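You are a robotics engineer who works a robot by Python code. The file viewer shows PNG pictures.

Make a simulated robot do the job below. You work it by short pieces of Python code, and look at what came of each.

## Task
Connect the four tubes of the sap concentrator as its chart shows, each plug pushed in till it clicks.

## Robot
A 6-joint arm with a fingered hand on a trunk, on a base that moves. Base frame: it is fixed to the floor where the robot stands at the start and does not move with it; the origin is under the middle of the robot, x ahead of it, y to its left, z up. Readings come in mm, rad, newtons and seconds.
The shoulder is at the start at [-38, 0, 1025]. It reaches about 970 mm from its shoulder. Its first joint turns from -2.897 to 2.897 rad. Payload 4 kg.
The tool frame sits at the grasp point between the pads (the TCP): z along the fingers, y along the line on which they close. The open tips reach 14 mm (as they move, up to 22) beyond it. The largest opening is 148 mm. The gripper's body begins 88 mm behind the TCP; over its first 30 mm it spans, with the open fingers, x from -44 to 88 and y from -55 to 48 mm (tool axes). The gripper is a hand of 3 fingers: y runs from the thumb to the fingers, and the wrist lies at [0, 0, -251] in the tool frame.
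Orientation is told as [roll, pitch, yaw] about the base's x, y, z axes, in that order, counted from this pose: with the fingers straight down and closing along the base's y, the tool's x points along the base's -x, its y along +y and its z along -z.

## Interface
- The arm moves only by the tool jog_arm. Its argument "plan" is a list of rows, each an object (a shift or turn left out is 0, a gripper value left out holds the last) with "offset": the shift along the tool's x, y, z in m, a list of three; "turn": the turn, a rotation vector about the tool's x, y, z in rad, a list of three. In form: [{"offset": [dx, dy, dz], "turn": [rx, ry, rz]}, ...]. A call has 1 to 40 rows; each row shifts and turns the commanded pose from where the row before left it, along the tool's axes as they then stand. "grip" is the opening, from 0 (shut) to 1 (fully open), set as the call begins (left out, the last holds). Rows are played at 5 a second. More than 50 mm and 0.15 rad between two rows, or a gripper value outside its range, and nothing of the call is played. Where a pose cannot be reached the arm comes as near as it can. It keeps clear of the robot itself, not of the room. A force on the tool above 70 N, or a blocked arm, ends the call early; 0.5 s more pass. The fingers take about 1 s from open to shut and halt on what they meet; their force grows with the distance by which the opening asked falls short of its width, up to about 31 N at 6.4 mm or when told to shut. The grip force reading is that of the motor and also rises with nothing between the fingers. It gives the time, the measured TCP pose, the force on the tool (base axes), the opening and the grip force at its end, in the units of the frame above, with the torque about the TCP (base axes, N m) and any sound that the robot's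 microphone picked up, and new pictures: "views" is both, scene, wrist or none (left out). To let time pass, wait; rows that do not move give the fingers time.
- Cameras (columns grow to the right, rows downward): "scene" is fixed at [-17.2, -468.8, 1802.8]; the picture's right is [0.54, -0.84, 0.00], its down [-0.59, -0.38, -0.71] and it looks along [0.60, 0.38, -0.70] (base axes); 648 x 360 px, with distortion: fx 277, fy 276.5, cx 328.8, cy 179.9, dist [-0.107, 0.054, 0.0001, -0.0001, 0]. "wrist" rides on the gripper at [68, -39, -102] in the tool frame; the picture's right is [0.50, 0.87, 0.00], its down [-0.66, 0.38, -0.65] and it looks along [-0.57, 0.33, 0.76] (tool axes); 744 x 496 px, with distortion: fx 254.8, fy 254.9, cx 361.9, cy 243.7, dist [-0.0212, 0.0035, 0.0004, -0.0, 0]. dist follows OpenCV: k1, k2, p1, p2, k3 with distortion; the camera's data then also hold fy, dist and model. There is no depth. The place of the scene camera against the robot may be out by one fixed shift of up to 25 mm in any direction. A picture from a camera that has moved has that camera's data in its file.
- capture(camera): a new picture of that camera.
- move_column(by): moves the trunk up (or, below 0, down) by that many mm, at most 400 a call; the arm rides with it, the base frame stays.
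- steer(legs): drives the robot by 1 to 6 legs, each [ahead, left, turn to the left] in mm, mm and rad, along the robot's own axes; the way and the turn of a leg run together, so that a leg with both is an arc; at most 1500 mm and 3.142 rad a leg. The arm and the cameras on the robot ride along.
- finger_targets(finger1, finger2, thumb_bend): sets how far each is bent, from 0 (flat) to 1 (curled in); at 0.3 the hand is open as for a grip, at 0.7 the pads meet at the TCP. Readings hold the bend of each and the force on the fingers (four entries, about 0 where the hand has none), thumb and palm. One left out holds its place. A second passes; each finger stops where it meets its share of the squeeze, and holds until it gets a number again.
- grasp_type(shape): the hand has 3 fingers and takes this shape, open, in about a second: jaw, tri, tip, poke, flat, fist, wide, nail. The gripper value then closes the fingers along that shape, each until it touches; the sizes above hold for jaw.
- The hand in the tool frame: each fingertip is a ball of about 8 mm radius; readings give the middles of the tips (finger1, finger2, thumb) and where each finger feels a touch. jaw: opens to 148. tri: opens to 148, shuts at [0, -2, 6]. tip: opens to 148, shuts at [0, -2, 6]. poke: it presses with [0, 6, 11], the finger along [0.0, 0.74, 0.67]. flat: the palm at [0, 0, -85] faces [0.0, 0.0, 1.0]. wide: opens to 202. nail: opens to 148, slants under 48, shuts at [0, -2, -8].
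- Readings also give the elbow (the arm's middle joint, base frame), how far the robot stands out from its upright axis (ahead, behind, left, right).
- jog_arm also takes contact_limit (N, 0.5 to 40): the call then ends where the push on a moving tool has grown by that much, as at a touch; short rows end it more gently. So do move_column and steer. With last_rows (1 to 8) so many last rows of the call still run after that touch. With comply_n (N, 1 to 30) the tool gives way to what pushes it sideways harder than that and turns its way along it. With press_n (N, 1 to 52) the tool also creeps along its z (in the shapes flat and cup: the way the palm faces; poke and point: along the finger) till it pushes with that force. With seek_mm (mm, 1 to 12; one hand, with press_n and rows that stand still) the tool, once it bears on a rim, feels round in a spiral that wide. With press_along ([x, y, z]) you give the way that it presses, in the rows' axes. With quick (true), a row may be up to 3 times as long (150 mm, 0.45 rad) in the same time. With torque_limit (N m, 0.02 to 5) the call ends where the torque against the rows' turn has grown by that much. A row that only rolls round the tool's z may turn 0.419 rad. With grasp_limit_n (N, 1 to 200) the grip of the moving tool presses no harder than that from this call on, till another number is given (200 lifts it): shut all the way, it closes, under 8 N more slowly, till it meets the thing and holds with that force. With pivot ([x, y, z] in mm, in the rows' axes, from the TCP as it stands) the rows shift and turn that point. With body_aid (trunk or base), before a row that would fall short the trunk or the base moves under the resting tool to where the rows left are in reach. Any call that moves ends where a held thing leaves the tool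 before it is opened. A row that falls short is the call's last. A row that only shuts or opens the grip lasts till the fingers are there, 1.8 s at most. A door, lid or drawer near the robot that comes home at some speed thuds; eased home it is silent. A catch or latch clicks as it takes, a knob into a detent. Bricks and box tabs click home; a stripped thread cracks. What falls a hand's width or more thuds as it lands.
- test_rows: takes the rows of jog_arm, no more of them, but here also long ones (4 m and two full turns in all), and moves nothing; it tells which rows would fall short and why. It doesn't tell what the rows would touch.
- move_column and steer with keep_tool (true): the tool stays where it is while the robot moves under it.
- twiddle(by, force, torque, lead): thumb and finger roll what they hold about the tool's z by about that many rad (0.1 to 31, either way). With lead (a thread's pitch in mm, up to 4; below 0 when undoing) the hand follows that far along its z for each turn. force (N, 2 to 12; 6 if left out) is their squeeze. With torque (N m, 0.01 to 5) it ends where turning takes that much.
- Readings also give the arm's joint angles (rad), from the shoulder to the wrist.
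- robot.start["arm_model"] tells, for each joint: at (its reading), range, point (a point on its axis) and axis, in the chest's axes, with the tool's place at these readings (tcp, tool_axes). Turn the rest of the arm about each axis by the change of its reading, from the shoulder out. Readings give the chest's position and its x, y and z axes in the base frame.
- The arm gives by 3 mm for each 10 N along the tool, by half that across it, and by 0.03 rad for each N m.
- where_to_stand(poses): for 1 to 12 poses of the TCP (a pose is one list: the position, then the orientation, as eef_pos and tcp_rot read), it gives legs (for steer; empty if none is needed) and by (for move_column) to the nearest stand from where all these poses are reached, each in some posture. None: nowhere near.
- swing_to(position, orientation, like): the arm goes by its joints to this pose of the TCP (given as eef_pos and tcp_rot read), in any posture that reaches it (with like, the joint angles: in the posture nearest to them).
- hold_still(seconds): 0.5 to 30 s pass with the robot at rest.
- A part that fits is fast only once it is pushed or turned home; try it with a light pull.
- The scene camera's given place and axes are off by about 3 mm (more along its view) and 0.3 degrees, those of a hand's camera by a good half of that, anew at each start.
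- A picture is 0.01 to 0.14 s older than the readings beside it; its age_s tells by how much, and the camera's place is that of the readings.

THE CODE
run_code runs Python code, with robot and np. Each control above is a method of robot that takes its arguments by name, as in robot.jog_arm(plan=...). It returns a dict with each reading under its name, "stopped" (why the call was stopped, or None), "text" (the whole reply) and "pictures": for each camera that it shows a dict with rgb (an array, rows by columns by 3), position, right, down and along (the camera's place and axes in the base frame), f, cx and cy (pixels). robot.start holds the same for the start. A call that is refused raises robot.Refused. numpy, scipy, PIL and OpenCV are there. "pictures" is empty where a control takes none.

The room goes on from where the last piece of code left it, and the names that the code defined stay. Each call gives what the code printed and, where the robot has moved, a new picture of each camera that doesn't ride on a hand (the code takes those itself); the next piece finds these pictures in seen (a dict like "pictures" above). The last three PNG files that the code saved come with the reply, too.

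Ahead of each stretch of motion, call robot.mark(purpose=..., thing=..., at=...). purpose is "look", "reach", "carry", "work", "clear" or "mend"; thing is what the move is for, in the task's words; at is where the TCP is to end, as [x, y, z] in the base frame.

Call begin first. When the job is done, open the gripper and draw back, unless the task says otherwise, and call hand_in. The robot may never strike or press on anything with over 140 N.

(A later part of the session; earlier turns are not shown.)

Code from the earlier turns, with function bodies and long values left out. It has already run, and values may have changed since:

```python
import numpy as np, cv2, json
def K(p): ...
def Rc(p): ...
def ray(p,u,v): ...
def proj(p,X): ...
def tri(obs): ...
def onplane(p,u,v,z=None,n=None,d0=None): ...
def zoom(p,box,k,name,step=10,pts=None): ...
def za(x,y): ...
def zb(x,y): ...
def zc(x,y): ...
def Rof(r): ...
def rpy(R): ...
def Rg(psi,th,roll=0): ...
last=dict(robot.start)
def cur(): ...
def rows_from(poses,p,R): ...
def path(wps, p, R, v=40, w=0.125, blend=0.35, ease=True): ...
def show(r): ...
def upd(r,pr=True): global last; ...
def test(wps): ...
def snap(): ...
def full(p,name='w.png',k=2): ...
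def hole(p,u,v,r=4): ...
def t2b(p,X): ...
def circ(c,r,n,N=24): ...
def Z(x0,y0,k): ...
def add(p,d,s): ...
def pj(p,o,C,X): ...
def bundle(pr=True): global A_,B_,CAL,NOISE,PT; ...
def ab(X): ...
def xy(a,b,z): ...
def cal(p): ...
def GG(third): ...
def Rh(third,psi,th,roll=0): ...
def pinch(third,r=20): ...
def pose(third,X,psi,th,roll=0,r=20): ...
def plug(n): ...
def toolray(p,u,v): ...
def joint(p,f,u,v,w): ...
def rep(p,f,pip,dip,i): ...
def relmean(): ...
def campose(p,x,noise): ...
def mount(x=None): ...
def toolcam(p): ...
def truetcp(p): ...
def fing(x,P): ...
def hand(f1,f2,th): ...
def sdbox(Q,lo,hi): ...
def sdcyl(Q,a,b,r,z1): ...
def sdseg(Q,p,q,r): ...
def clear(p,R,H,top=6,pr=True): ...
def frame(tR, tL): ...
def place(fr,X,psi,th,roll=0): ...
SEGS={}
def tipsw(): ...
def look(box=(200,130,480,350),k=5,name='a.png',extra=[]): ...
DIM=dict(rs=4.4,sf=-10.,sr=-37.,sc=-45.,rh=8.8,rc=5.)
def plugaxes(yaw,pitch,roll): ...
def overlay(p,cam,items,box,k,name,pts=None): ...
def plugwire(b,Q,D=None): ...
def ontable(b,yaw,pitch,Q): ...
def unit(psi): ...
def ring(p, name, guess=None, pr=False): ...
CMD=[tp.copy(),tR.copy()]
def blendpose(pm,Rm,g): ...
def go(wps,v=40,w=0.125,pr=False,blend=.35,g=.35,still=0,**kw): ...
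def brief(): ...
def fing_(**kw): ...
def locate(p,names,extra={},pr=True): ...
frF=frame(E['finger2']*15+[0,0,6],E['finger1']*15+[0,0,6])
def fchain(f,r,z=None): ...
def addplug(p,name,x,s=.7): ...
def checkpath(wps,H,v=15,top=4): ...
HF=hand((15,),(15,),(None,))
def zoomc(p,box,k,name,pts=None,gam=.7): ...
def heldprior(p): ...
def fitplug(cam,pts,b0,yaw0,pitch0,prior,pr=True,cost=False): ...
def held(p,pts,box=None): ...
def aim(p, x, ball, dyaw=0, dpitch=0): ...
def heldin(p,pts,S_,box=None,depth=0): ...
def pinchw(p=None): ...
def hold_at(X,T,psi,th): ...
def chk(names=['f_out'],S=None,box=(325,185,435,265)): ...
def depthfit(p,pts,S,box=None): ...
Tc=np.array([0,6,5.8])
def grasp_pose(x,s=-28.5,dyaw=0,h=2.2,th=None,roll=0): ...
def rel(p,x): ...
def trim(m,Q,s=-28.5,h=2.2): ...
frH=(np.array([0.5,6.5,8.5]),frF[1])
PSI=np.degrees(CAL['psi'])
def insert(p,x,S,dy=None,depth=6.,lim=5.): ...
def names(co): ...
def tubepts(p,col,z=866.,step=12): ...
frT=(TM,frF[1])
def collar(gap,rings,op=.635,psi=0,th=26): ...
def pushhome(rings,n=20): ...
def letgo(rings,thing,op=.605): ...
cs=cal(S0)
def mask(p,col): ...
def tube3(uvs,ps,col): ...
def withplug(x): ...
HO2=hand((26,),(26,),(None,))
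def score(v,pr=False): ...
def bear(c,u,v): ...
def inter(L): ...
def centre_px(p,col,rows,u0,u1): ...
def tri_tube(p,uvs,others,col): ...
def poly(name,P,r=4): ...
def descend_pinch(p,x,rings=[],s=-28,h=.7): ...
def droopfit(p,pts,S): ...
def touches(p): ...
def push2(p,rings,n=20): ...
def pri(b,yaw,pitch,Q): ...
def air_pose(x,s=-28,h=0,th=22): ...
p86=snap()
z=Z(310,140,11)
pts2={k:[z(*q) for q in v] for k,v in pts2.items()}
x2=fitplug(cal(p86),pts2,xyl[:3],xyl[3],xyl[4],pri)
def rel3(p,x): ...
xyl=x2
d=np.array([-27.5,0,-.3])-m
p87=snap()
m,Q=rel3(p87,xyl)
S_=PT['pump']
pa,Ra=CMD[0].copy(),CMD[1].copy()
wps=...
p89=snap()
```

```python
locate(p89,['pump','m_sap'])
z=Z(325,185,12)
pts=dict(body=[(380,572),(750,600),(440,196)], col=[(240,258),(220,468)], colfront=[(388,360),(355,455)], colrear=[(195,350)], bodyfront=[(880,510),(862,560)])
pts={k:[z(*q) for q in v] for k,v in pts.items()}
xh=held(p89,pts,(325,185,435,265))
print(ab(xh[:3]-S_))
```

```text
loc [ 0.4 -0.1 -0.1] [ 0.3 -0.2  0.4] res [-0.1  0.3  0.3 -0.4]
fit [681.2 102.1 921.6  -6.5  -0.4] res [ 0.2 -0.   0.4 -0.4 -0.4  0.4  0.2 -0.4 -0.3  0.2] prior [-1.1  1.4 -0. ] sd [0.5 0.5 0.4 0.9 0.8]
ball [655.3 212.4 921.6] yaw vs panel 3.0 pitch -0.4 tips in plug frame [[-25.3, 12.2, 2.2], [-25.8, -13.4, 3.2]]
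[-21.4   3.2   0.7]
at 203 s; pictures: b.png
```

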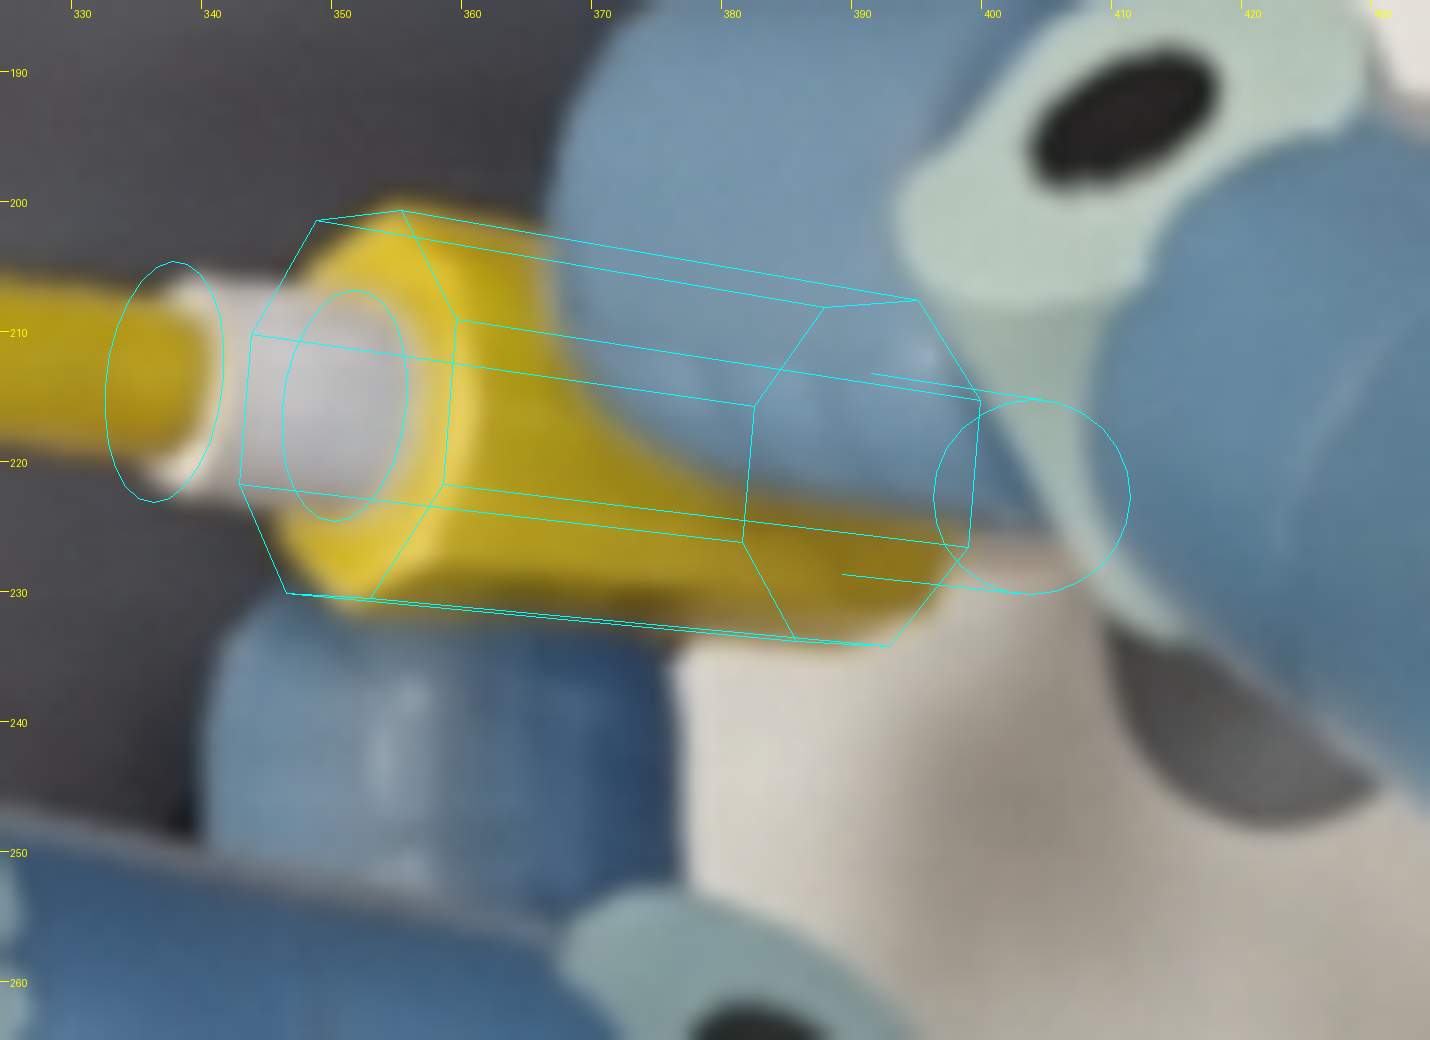

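```python
clear(*aim(p89,xh,S_+8.5*A_,-2,0.4),hand((15,6.9),(15,6.4),(None,)),top=4)
robot.mark(purpose='work',thing='yellow plug into PUMP OUT',at=list(aim(p89,xh,S_+8.5*A_)[0]))
insert(p89,xh,S_,dy=-2,depth=8.5,lim=5.5)
p90=chk(['pump','m_sap'])
```

```text
[(0.7, 'f1', 'pump'), (2.8, 'f2', 'pump'), (6.4, 'th', 'pump'), (13.8, 'f2', 'memb')]
STOPPED stopped in row 9: the force on the tool changed by as much as was asked; the commanded pose now lies on the row's line, as far along as the tool got
t 205.3 F(ab) [-0.1  0.1  1. ] ff [11.4, 10.9, 0.1, 0.0, 0.0, 0.0] tips [[12.7, 5.1, 5.2], [-12.2, 6.9, 6.4], [-0.1, 27.9, -37.7]]
   >> touch: [[8.3, 4.6, 8.0], [-6.8, 5.5, 7.9], -]
hand-cmd [ 0.2 -1.3 -0.3] pinch-socket [-23.   -2.6   1.7] moment [0.02, -0.02, 0.0]
at 205 s; pictures: scene, a.png
```

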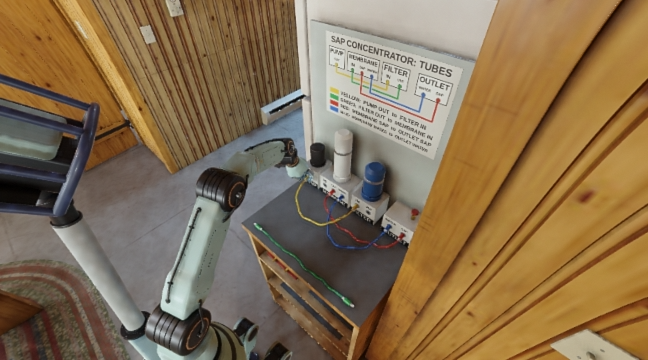

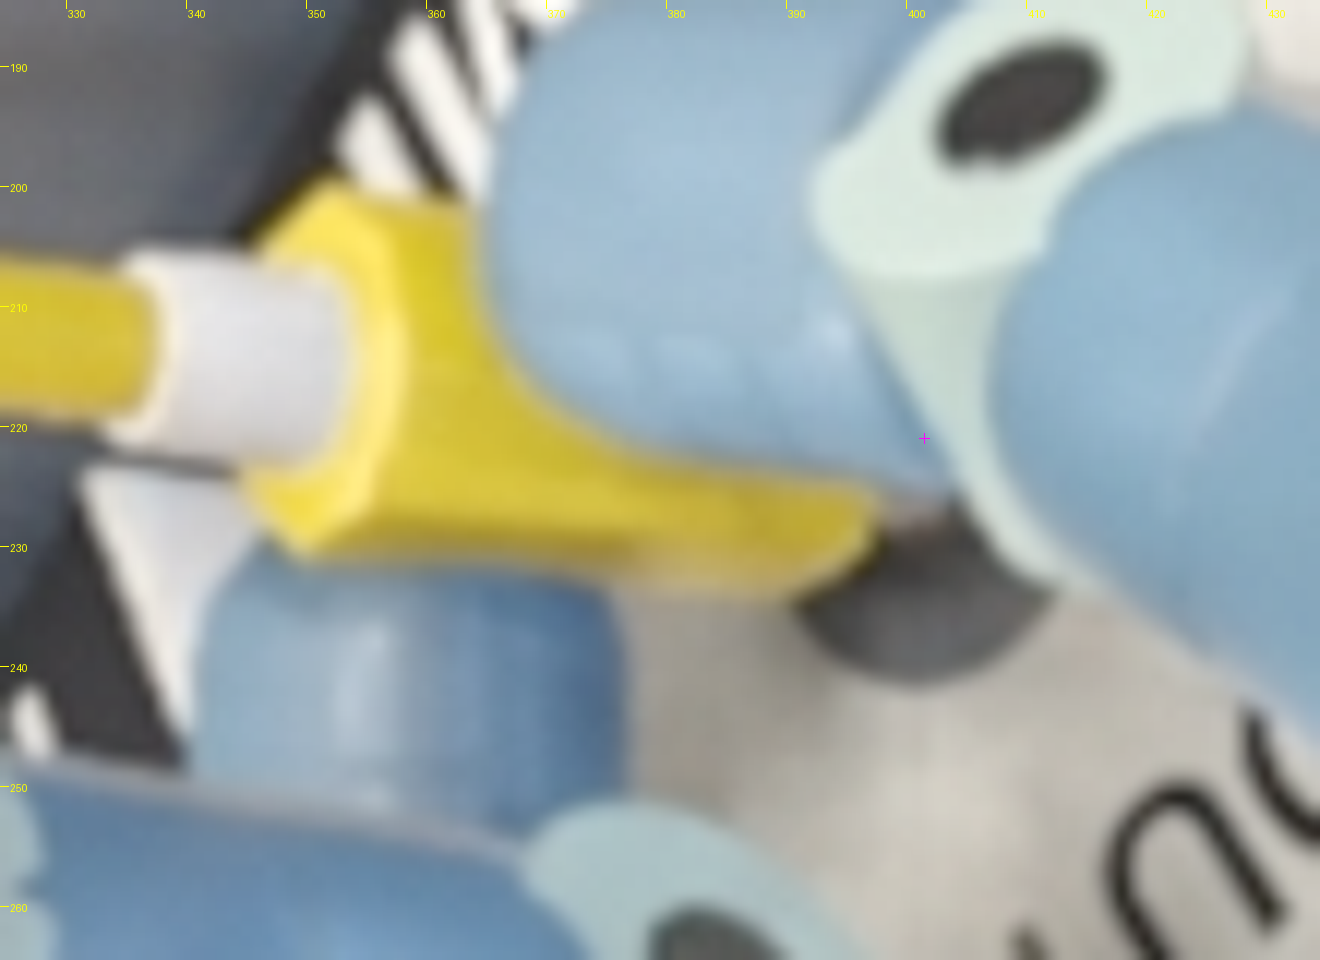

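```python
z=Z(325,185,12)
pts=dict(body=[(360,568),(750,600),(410,195)], col=[(210,252),(190,455)], colfront=[(355,360),(322,452)], colrear=[(162,345)], bodyfront=[(876,510),(850,565)])
pts={k:[z(*q) for q in v] for k,v in pts.items()}
xd=heldin(p90,pts,S_,depth=3); touches(p90)
```

```text
fit [704.3  94.8 921.4  -5.9   2.7] res [ 0.3  0.1  0.2 -0.4 -0.6  0.3  0.1 -0.3 -0.2  0.1] prior [-1.4  2.4  0.2 -1.   0.9] sd [0.5 0.4 0.3 0.9 0.9]
ball-socket [ 2.6 -0.3  0.6] yaw vs panel 3.5 pitch 2.7 tips in plug frame [[-25.6, 11.8, 3.9], [-25.9, -13.2, 3.5]]
tips  [[-23.8, 9.9, 3.2], [-22.5, -15.1, 2.9]] touch [[-23.3, 5.4, 0.5], [-23.0, -9.7, 1.0]]
at 205 s; pictures: none, as the robot has not moved
```

```python
Th=pinchw(p90)[1]; CMD[0]=(CMD[0]+truetcp(p90)[0])/2
wc1=hold_at(S_-21.5*A_+.3*B_+[0,0,2],Th,PSI-1,24); wc2=hold_at(S_-17*A_+.3*B_+[0,0,2],Th,PSI,25)
clear(*wc2,hand((14,5.5),(14,6.4),(None,)),top=3)
go([wc1,wc2],v=2.5,w=.025,contact_limit=7,g=0)
p91=chk(['pump','m_sap']); touches(p91)
```

```text
[(2.3, 'f1', 'pump'), (2.3, 'f2', 'pump'), (7.4, 'th', 'pump')]
err [-3.8  0.1 -0. ] [1.7 4.1 2.4] t 206.8 F(ab) [-5.9 -0.8  1.7] ff [10.8, 11.4, 0.0, 0.0, 0.1, 0.1] tips [[12.0, 4.3, 5.7], [-13.5, 4.2, 6.2], [-0.1, 27.9, -37.7]]
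   >> touch: [[6.9, 3.8, 7.8], [-8.3, 3.6, 7.3], -]
hand-cmd [-2.  -1.2  0. ] pinch-socket [-20.5  -1.8   1.1] moment [-0.02, 0.02, -0.02]
tips  [[-20.8, 10.9, 2.8], [-20.6, -14.6, 2.2]] touch [[-20.3, 5.8, 0.6], [-20.7, -9.4, 1.0]]
at 207 s; pictures: scene, a.png
```

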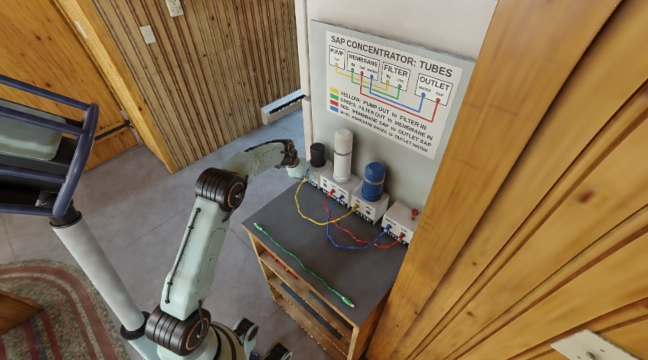

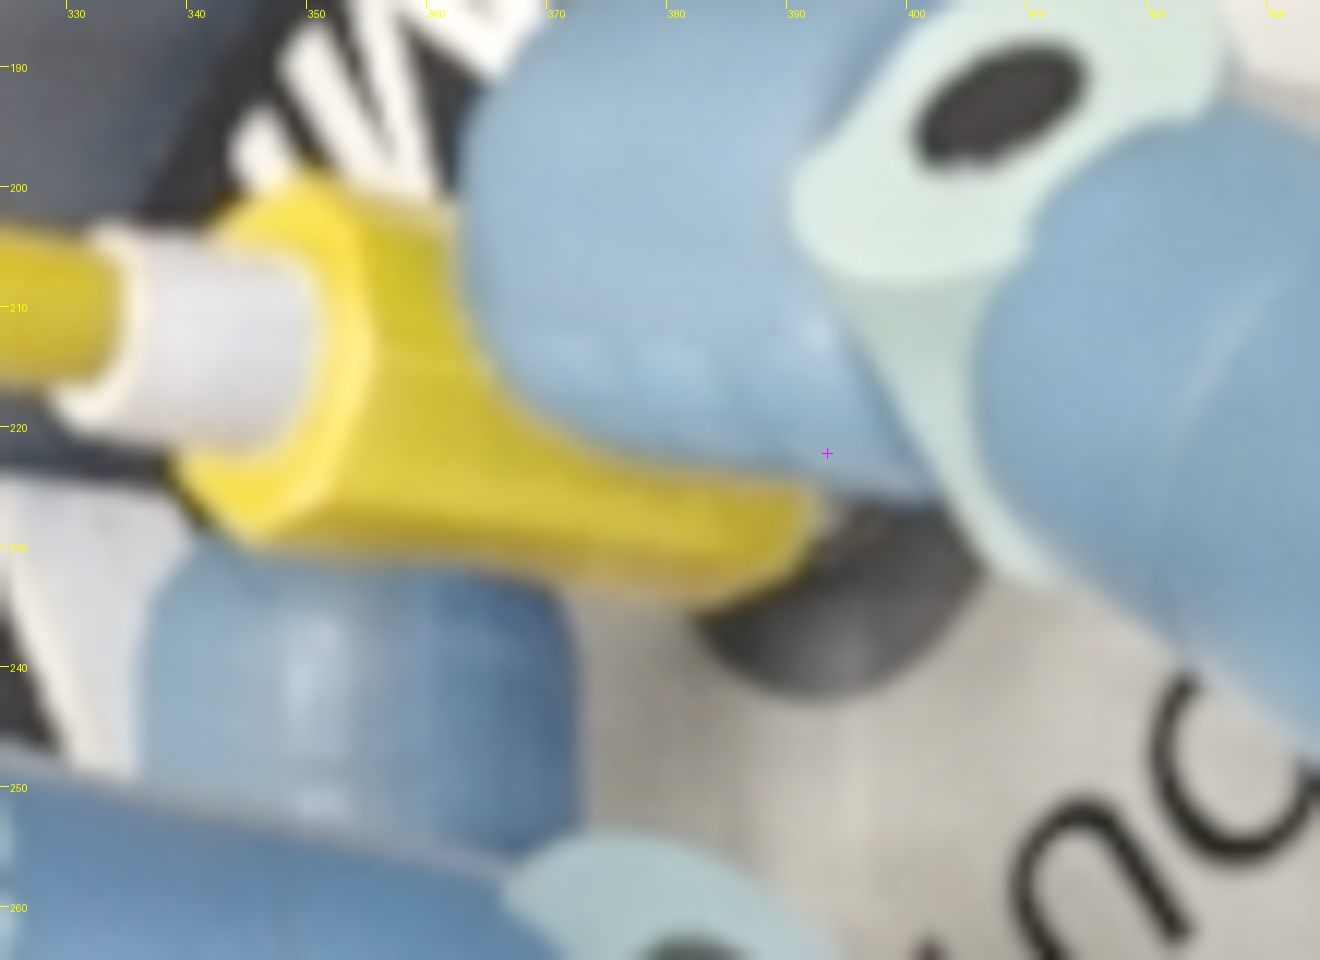

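```python
z=Z(325,185,12)
pts=dict(body=[(320,556),(670,603),(400,198)], col=[(180,232),(150,440)], colfront=[(320,340),(288,432)], colrear=[(125,320)], bodyfront=[(817,515),(795,565)])
pts={k:[z(*q) for q in v] for k,v in pts.items()}
xd=depthfit(p91,pts,S_); gap=-(xd[:3]-S_)@A_-DIM['sf']
def collar2(gap,rings,db=0,dz=-1.8,op=.635):
    wc=hold_at(S_-(gap+35)*A_+db*B_+[0,0,dz],Tc,PSI,26)
    fing_(finger1=op,finger2=op)
    go([wc],v=10,w=.06,g=0)
    return chk(rings)
if gap<6.7: p92=collar2(gap,['pump','m_sap'],db=-.3)
```

```text
fit [705.9  94.7 921.1  -8.4   2.1] res [ 0.1  0.1 -0.2 -0.3 -0.6  0.4  0.2 -0.5 -0.2  0.2] prior [-0.5  0.5  0.5  1.1] sd [0.5 0.3 0.2 0.8 0.9]
ball-socket [ 4.2 -0.1  0.3] yaw 1.0426491767134234 pitch 2.101622506774243 gap body-face 6.295000444509918
t 207.8 F(ab) [-1.5 -0.2  0.3] ff [0.1, 0.0, 0.0, 0.1, 0.0, 0.0] tips [[19.3, 9.8, 6.0], [-19.3, 10.2, 6.3], [0.0, 27.7, -39.0]]
   bend [0.63, 0.63, 1.0]
err [0.2 0.4 1.4] [1.1 0.6 2.4] t 209.0 F(ab) [ 0.   0.  -0.4] ff [0.0, 0.0, 0.0, 0.1, 0.1, 0.0] tips [[18.0, 10.1, 6.4], [-19.3, 10.2, 6.3], [0.6, 27.8, -39.0]]
hand-cmd [0.3 0.2 0.8] pinch-socket [-36.8  -0.7  -1.1] moment [0.03, 0.02, 0.01]
at 209 s; pictures: scene, a.png
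```

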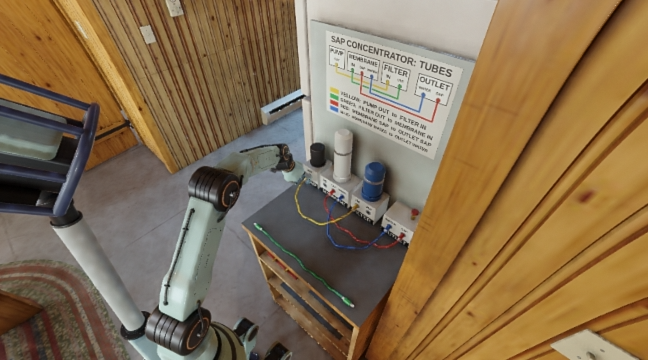

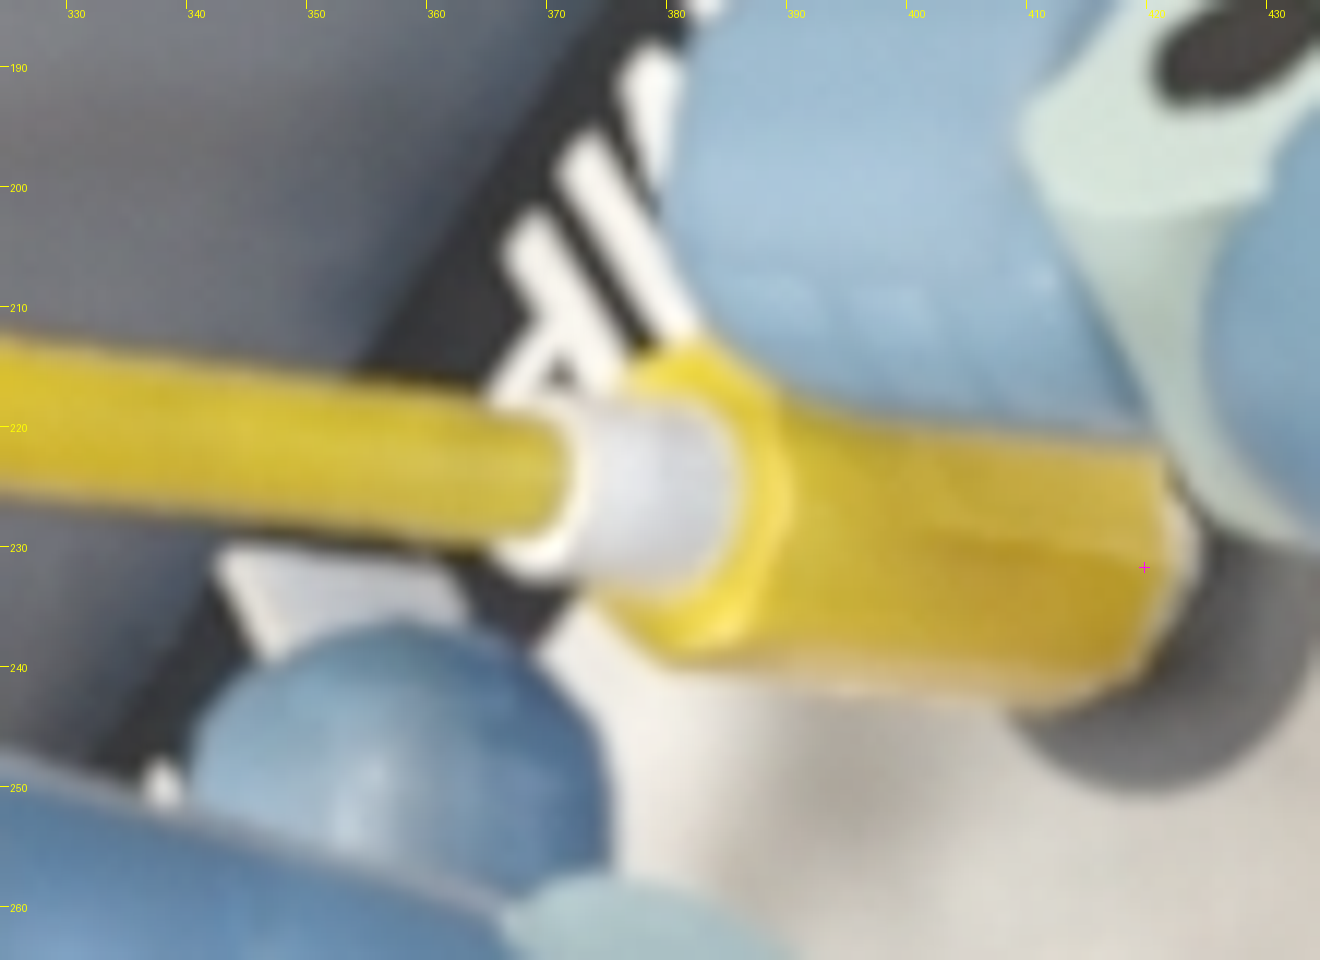

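```python
def closepush(rings):
    fing_(finger1=.69,finger2=.69)
    p=chk(rings); touches(p); T=np.array(last['fingertips'])[:2]; sep=np.linalg.norm(T[0]-T[1])
    try: dz=np.array(last['touch'][:2],float)[:,2].mean()-T[:,2].mean()
    except Exception: dz=9
    print('sep',sep,'dz',dz)
    if not(18<sep<23.5 and abs(dz)<3 and min(last['finger forces'][:2])>2.6): print('NOT pushed'); return p
    return push2(p,rings)
p93=closepush(['m_sap'])
```

```text
t 210.2 F(ab) [ 1.  -0.5  0.3] ff [3.7, 4.0, 0.1, 0.1, 0.0, 0.1] tips [[10.0, 4.0, 5.9], [-8.8, 3.5, 6.3], [0.0, 28.1, -40.4]]
   >> touch: [[4.0, 5.9, 7.3], [-4.6, 6.4, 6.8], -]
   bend [0.68, 0.69, 1.0]
hand-cmd [1.5 0.4 0.2] pinch-socket [-41.5   0.7  -4.2] moment [0.03, -0.05, 0.02]
tips  [[-41.6, 10.1, -2.6], [-41.8, -8.7, -3.2]] touch [[-39.2, 4.1, -3.0], [-39.0, -4.5, -2.4]]
sep 18.810901094843917 dz 0.9500000000000002
err [-7.2  0.3 -0.6] [-0.5  2.9  3.4] t 211.8 F(ab) [-19.7  -0.2  -1.2] ff [11.1, 10.1, 0.0, 0.0, 0.0, 0.1] tips [[9.4, 5.4, 6.6], [-10.5, 6.0, 7.9], [0.0, 27.2, -38.6]]
   >> touch: [[6.7, 9.3, 8.4], [-7.6, 9.3, 9.5], -]
   >> heard: snap
hand-cmd [-6.9  0.3  0.1] pinch-socket [-27.6  -1.1  -1.9] moment [0.02, 0.07, 0.02]
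tips  [[-28.4, 8.9, -0.1], [-27.2, -11.0, -1.0]] touch [[-24.1, 6.2, -0.0], [-23.6, -8.1, -1.0]]
at 212 s; pictures: scene, a.png
```

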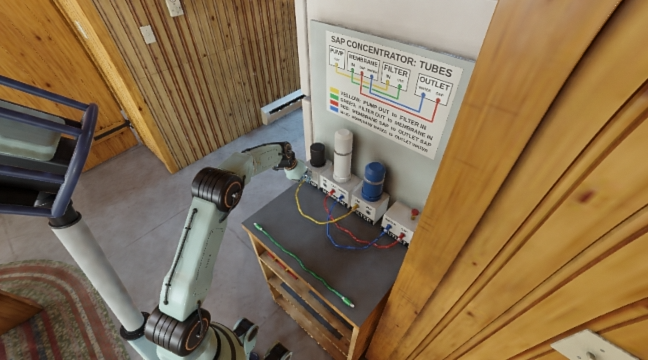

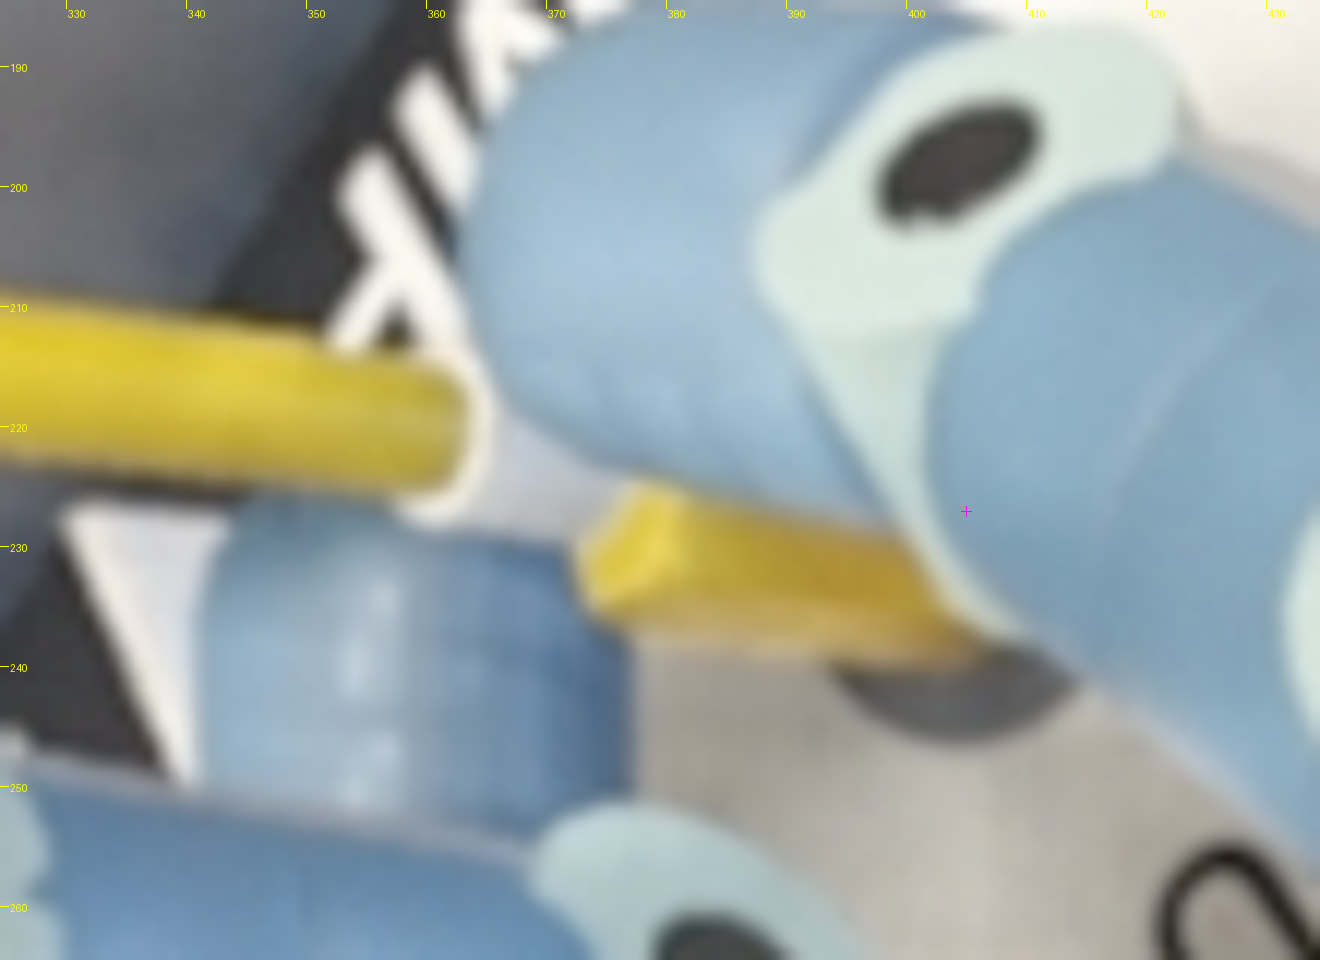

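```python
p94=letgo(['m_sap'],'yellow plug (left end)')
sc=robot.capture(camera='scene')['pictures']['scene']; zoom(sc,(240,160,420,320),7,'b.png',step=20); full(p94)
```

```text
err [ 1.1  0.3 -1.2] [ 2.1 -5.6  1.4] t 213.0 F(ab) [3.8 0.5 1.1] ff [0.4, 0.1, 0.1, 0.0, 0.0, 0.0] tips [[11.8, 3.2, 6.5], [-10.2, 0.6, 5.1], [0.0, 27.2, -38.6]]
   >> touch: [[5.0, 6.3, 8.5], -, -]
t 214.0 F(ab) [1.  0.2 0. ] ff [0.0, 0.1, 0.0, 0.0, 0.0, 0.1] tips [[22.2, 12.6, 6.7], [-22.6, 12.9, 6.1], [0.7, 28.8, -39.8]]
   bend [0.6, 0.6, 1.0]
hand-cmd [ 0.5  0.1 -0.1] pinch-socket [-30.2  -1.    1.8] moment [0.01, 0.02, 0.02]
at 214 s; pictures: scene, a.png, b.png, w.png
```

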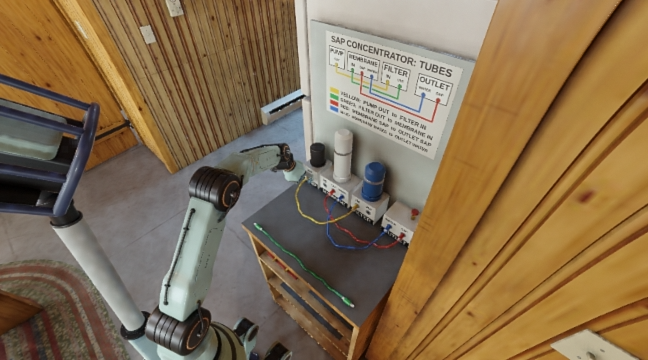

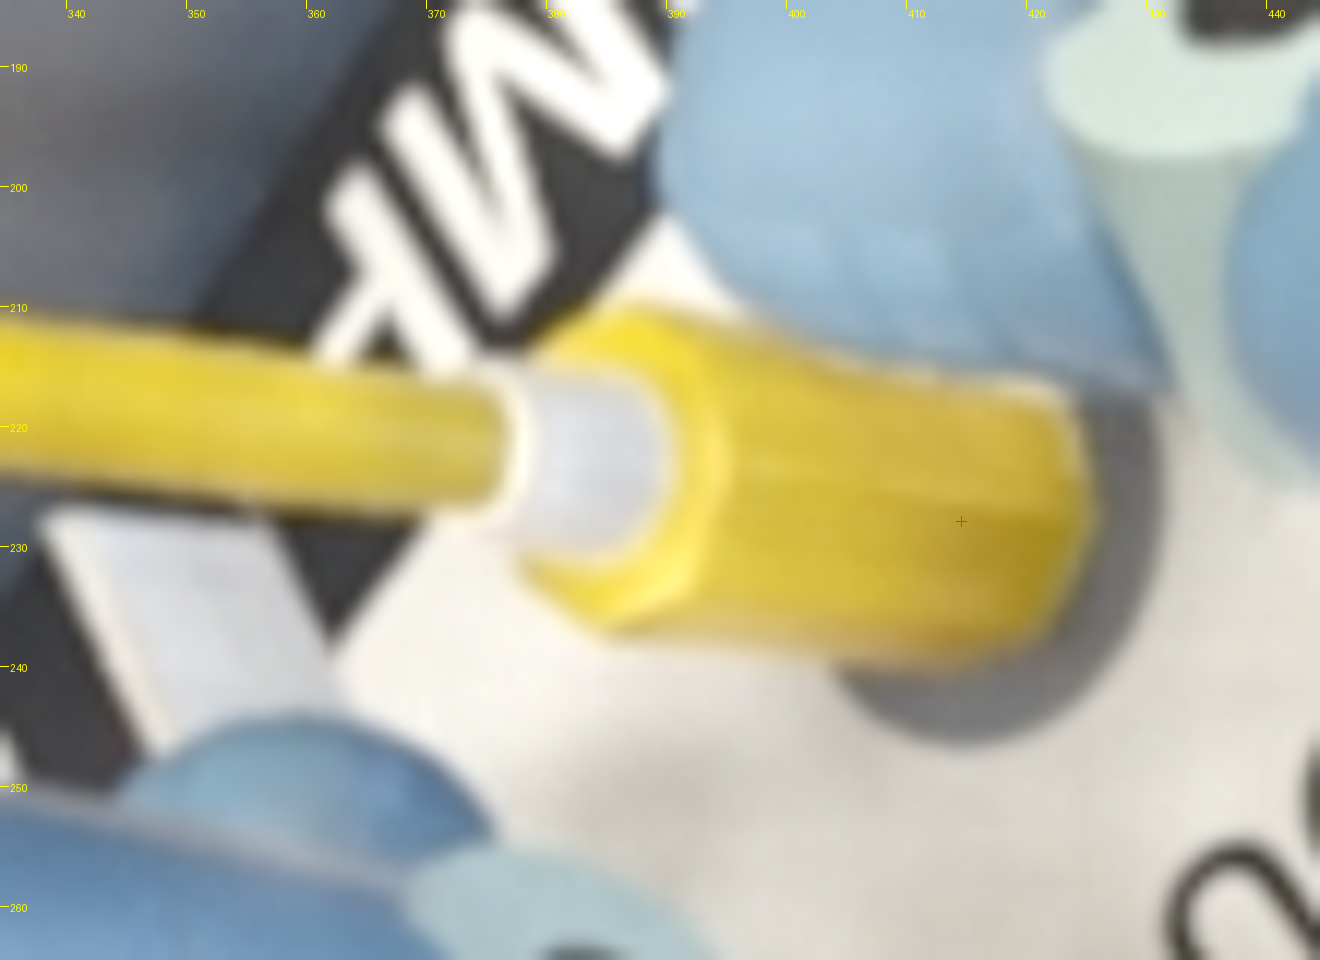

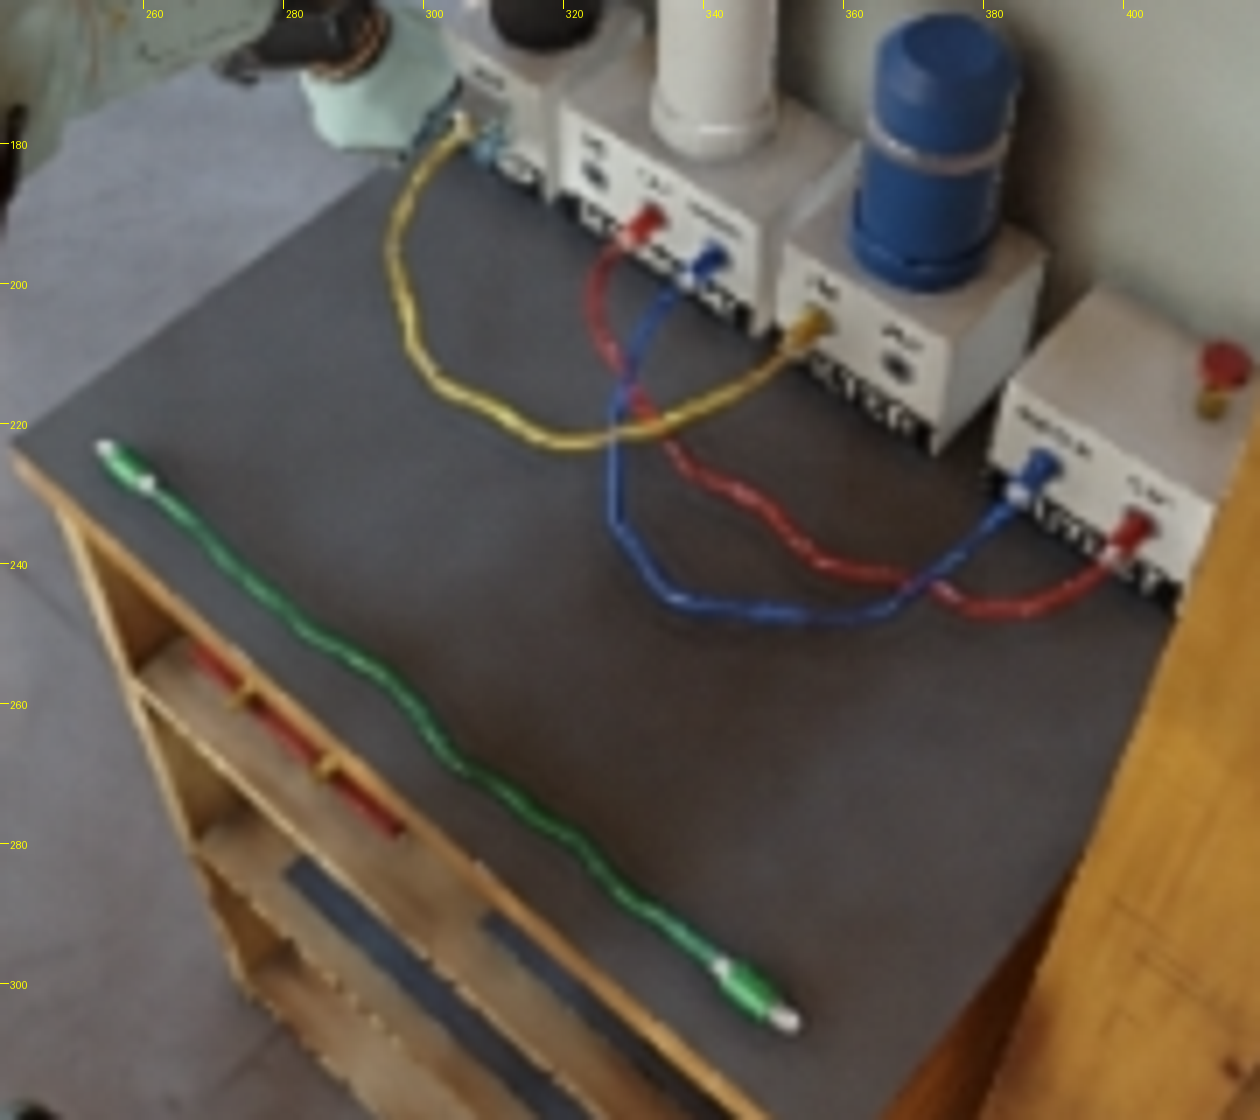

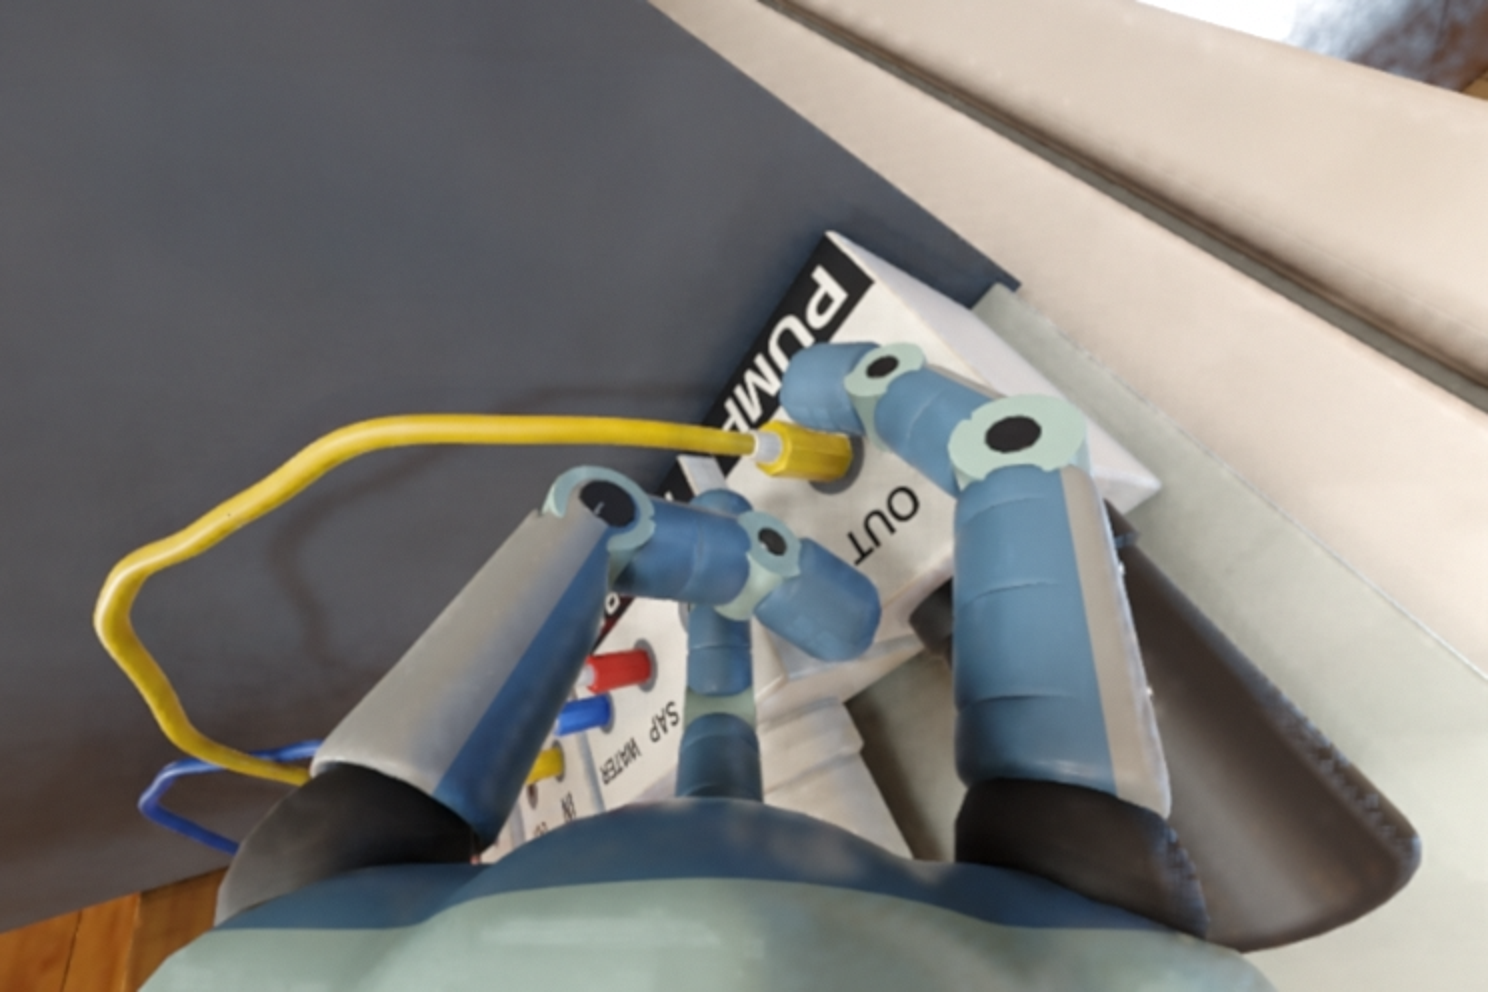

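```python
SEGS['yl1']=(np.array([676,209.3,921.]),np.array([632,209.3,921.]),8)
z=Z(240,160,7)
Y=tube3([z(*q) for q in [(430,165),(392,250),(408,330),(435,382),(500,410),(560,443),(640,430),(720,393)]],[p94,p89],'yellow'); print(Y)
poly('yel',[(632,-57.4,921),(590,-48,915),(550,-12,905),(520,35,897),(512,100,895),(530,160,903),(575,198,915),(632,209.3,921)],5)
for q in [(105,445),(146,484),(720,966),(792,1022),(60,500),(700,1080)]: print(ab(onplane(cs,*z(*q),z=869 if q[0] not in(60,700) else 862)))
b_,d_,h_=plug('gL'); xgl=np.r_[b_,h_,0]
g_=grasp_pose(xgl,s=-28,h=1.0)
pa,Ra=CMD[0].copy(),CMD[1].copy()
wps=[(pa-8*A_+[0,0,16],Ra),place(frT,xy(605,207,962),PSI+8,25),place(frT,xy(430,198,940),PSI+72,23),(g_[0]+[0,0,24],g_[1])]
checkpath(wps,HO2,top=6)
t_=robot.test_rows(plan=rows_from(wps+[g_],*CMD))['text']; print(t_[:200])
if t_.startswith('every'):
    robot.mark(purpose='reach',thing='green plug (left end)',at=list(g_[0]))
    go(wps,v=32,w=.13)
    p95=snap(); full(p95); zoomc(p95,(310,140,420,230),11,'a.png',pts=proj(cal(p95),[xgl[:3]]))
```

```text
[[617.  205.  918.   -4. ]
 [560.  183.  901.   -8. ]
 [538.  151.  869.    0. ]
 [504.   89.  902.    2.6]
 [518.   49.  896.    1.7]
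 [522.    6.  898.   -4.5]
 [555.  -25.  906.    5.2]
 [631.  -23.  864.   16. ]]
[357.9 221.3 869. ]
[356.5 181.  869. ]
[ 359.8 -247.   869. ]
[ 361.3 -289.7  869. ]
[317.8 214.5 862. ]
[ 314.2 -273.1  862. ]
[(9.8, 'f1', 'yl1'), (11.3, 'f2', 'yl1'), (13.6, 'f1', 'yel_6'), (15.1, 'f2', 'yel_6'), (24.8, 'f1', 'table'), (24.8, 'f2', 'table')]
every row is in reach
fingertips at the last pose, as now bent (base frame): [[361.0, 139.0, 872.0], [407.0, 132.0, 872.0], [384.0, 133.0, 919.0]]
err [-1.6 -2.  -1.5] [ 2.2 -5.4  3.3] t 217.5 F(ab) [-0.4  0.3  0.5] ff [0.0, 0.1, 0.1, 0.1, 0.0, 0.0] tips [[22.2, 12.6, 6.7], [-22.6, 12.9, 6.1], [0.1, 28.2, -37.7]]
at 217 s; pictures: scene, w.png, a.png
```

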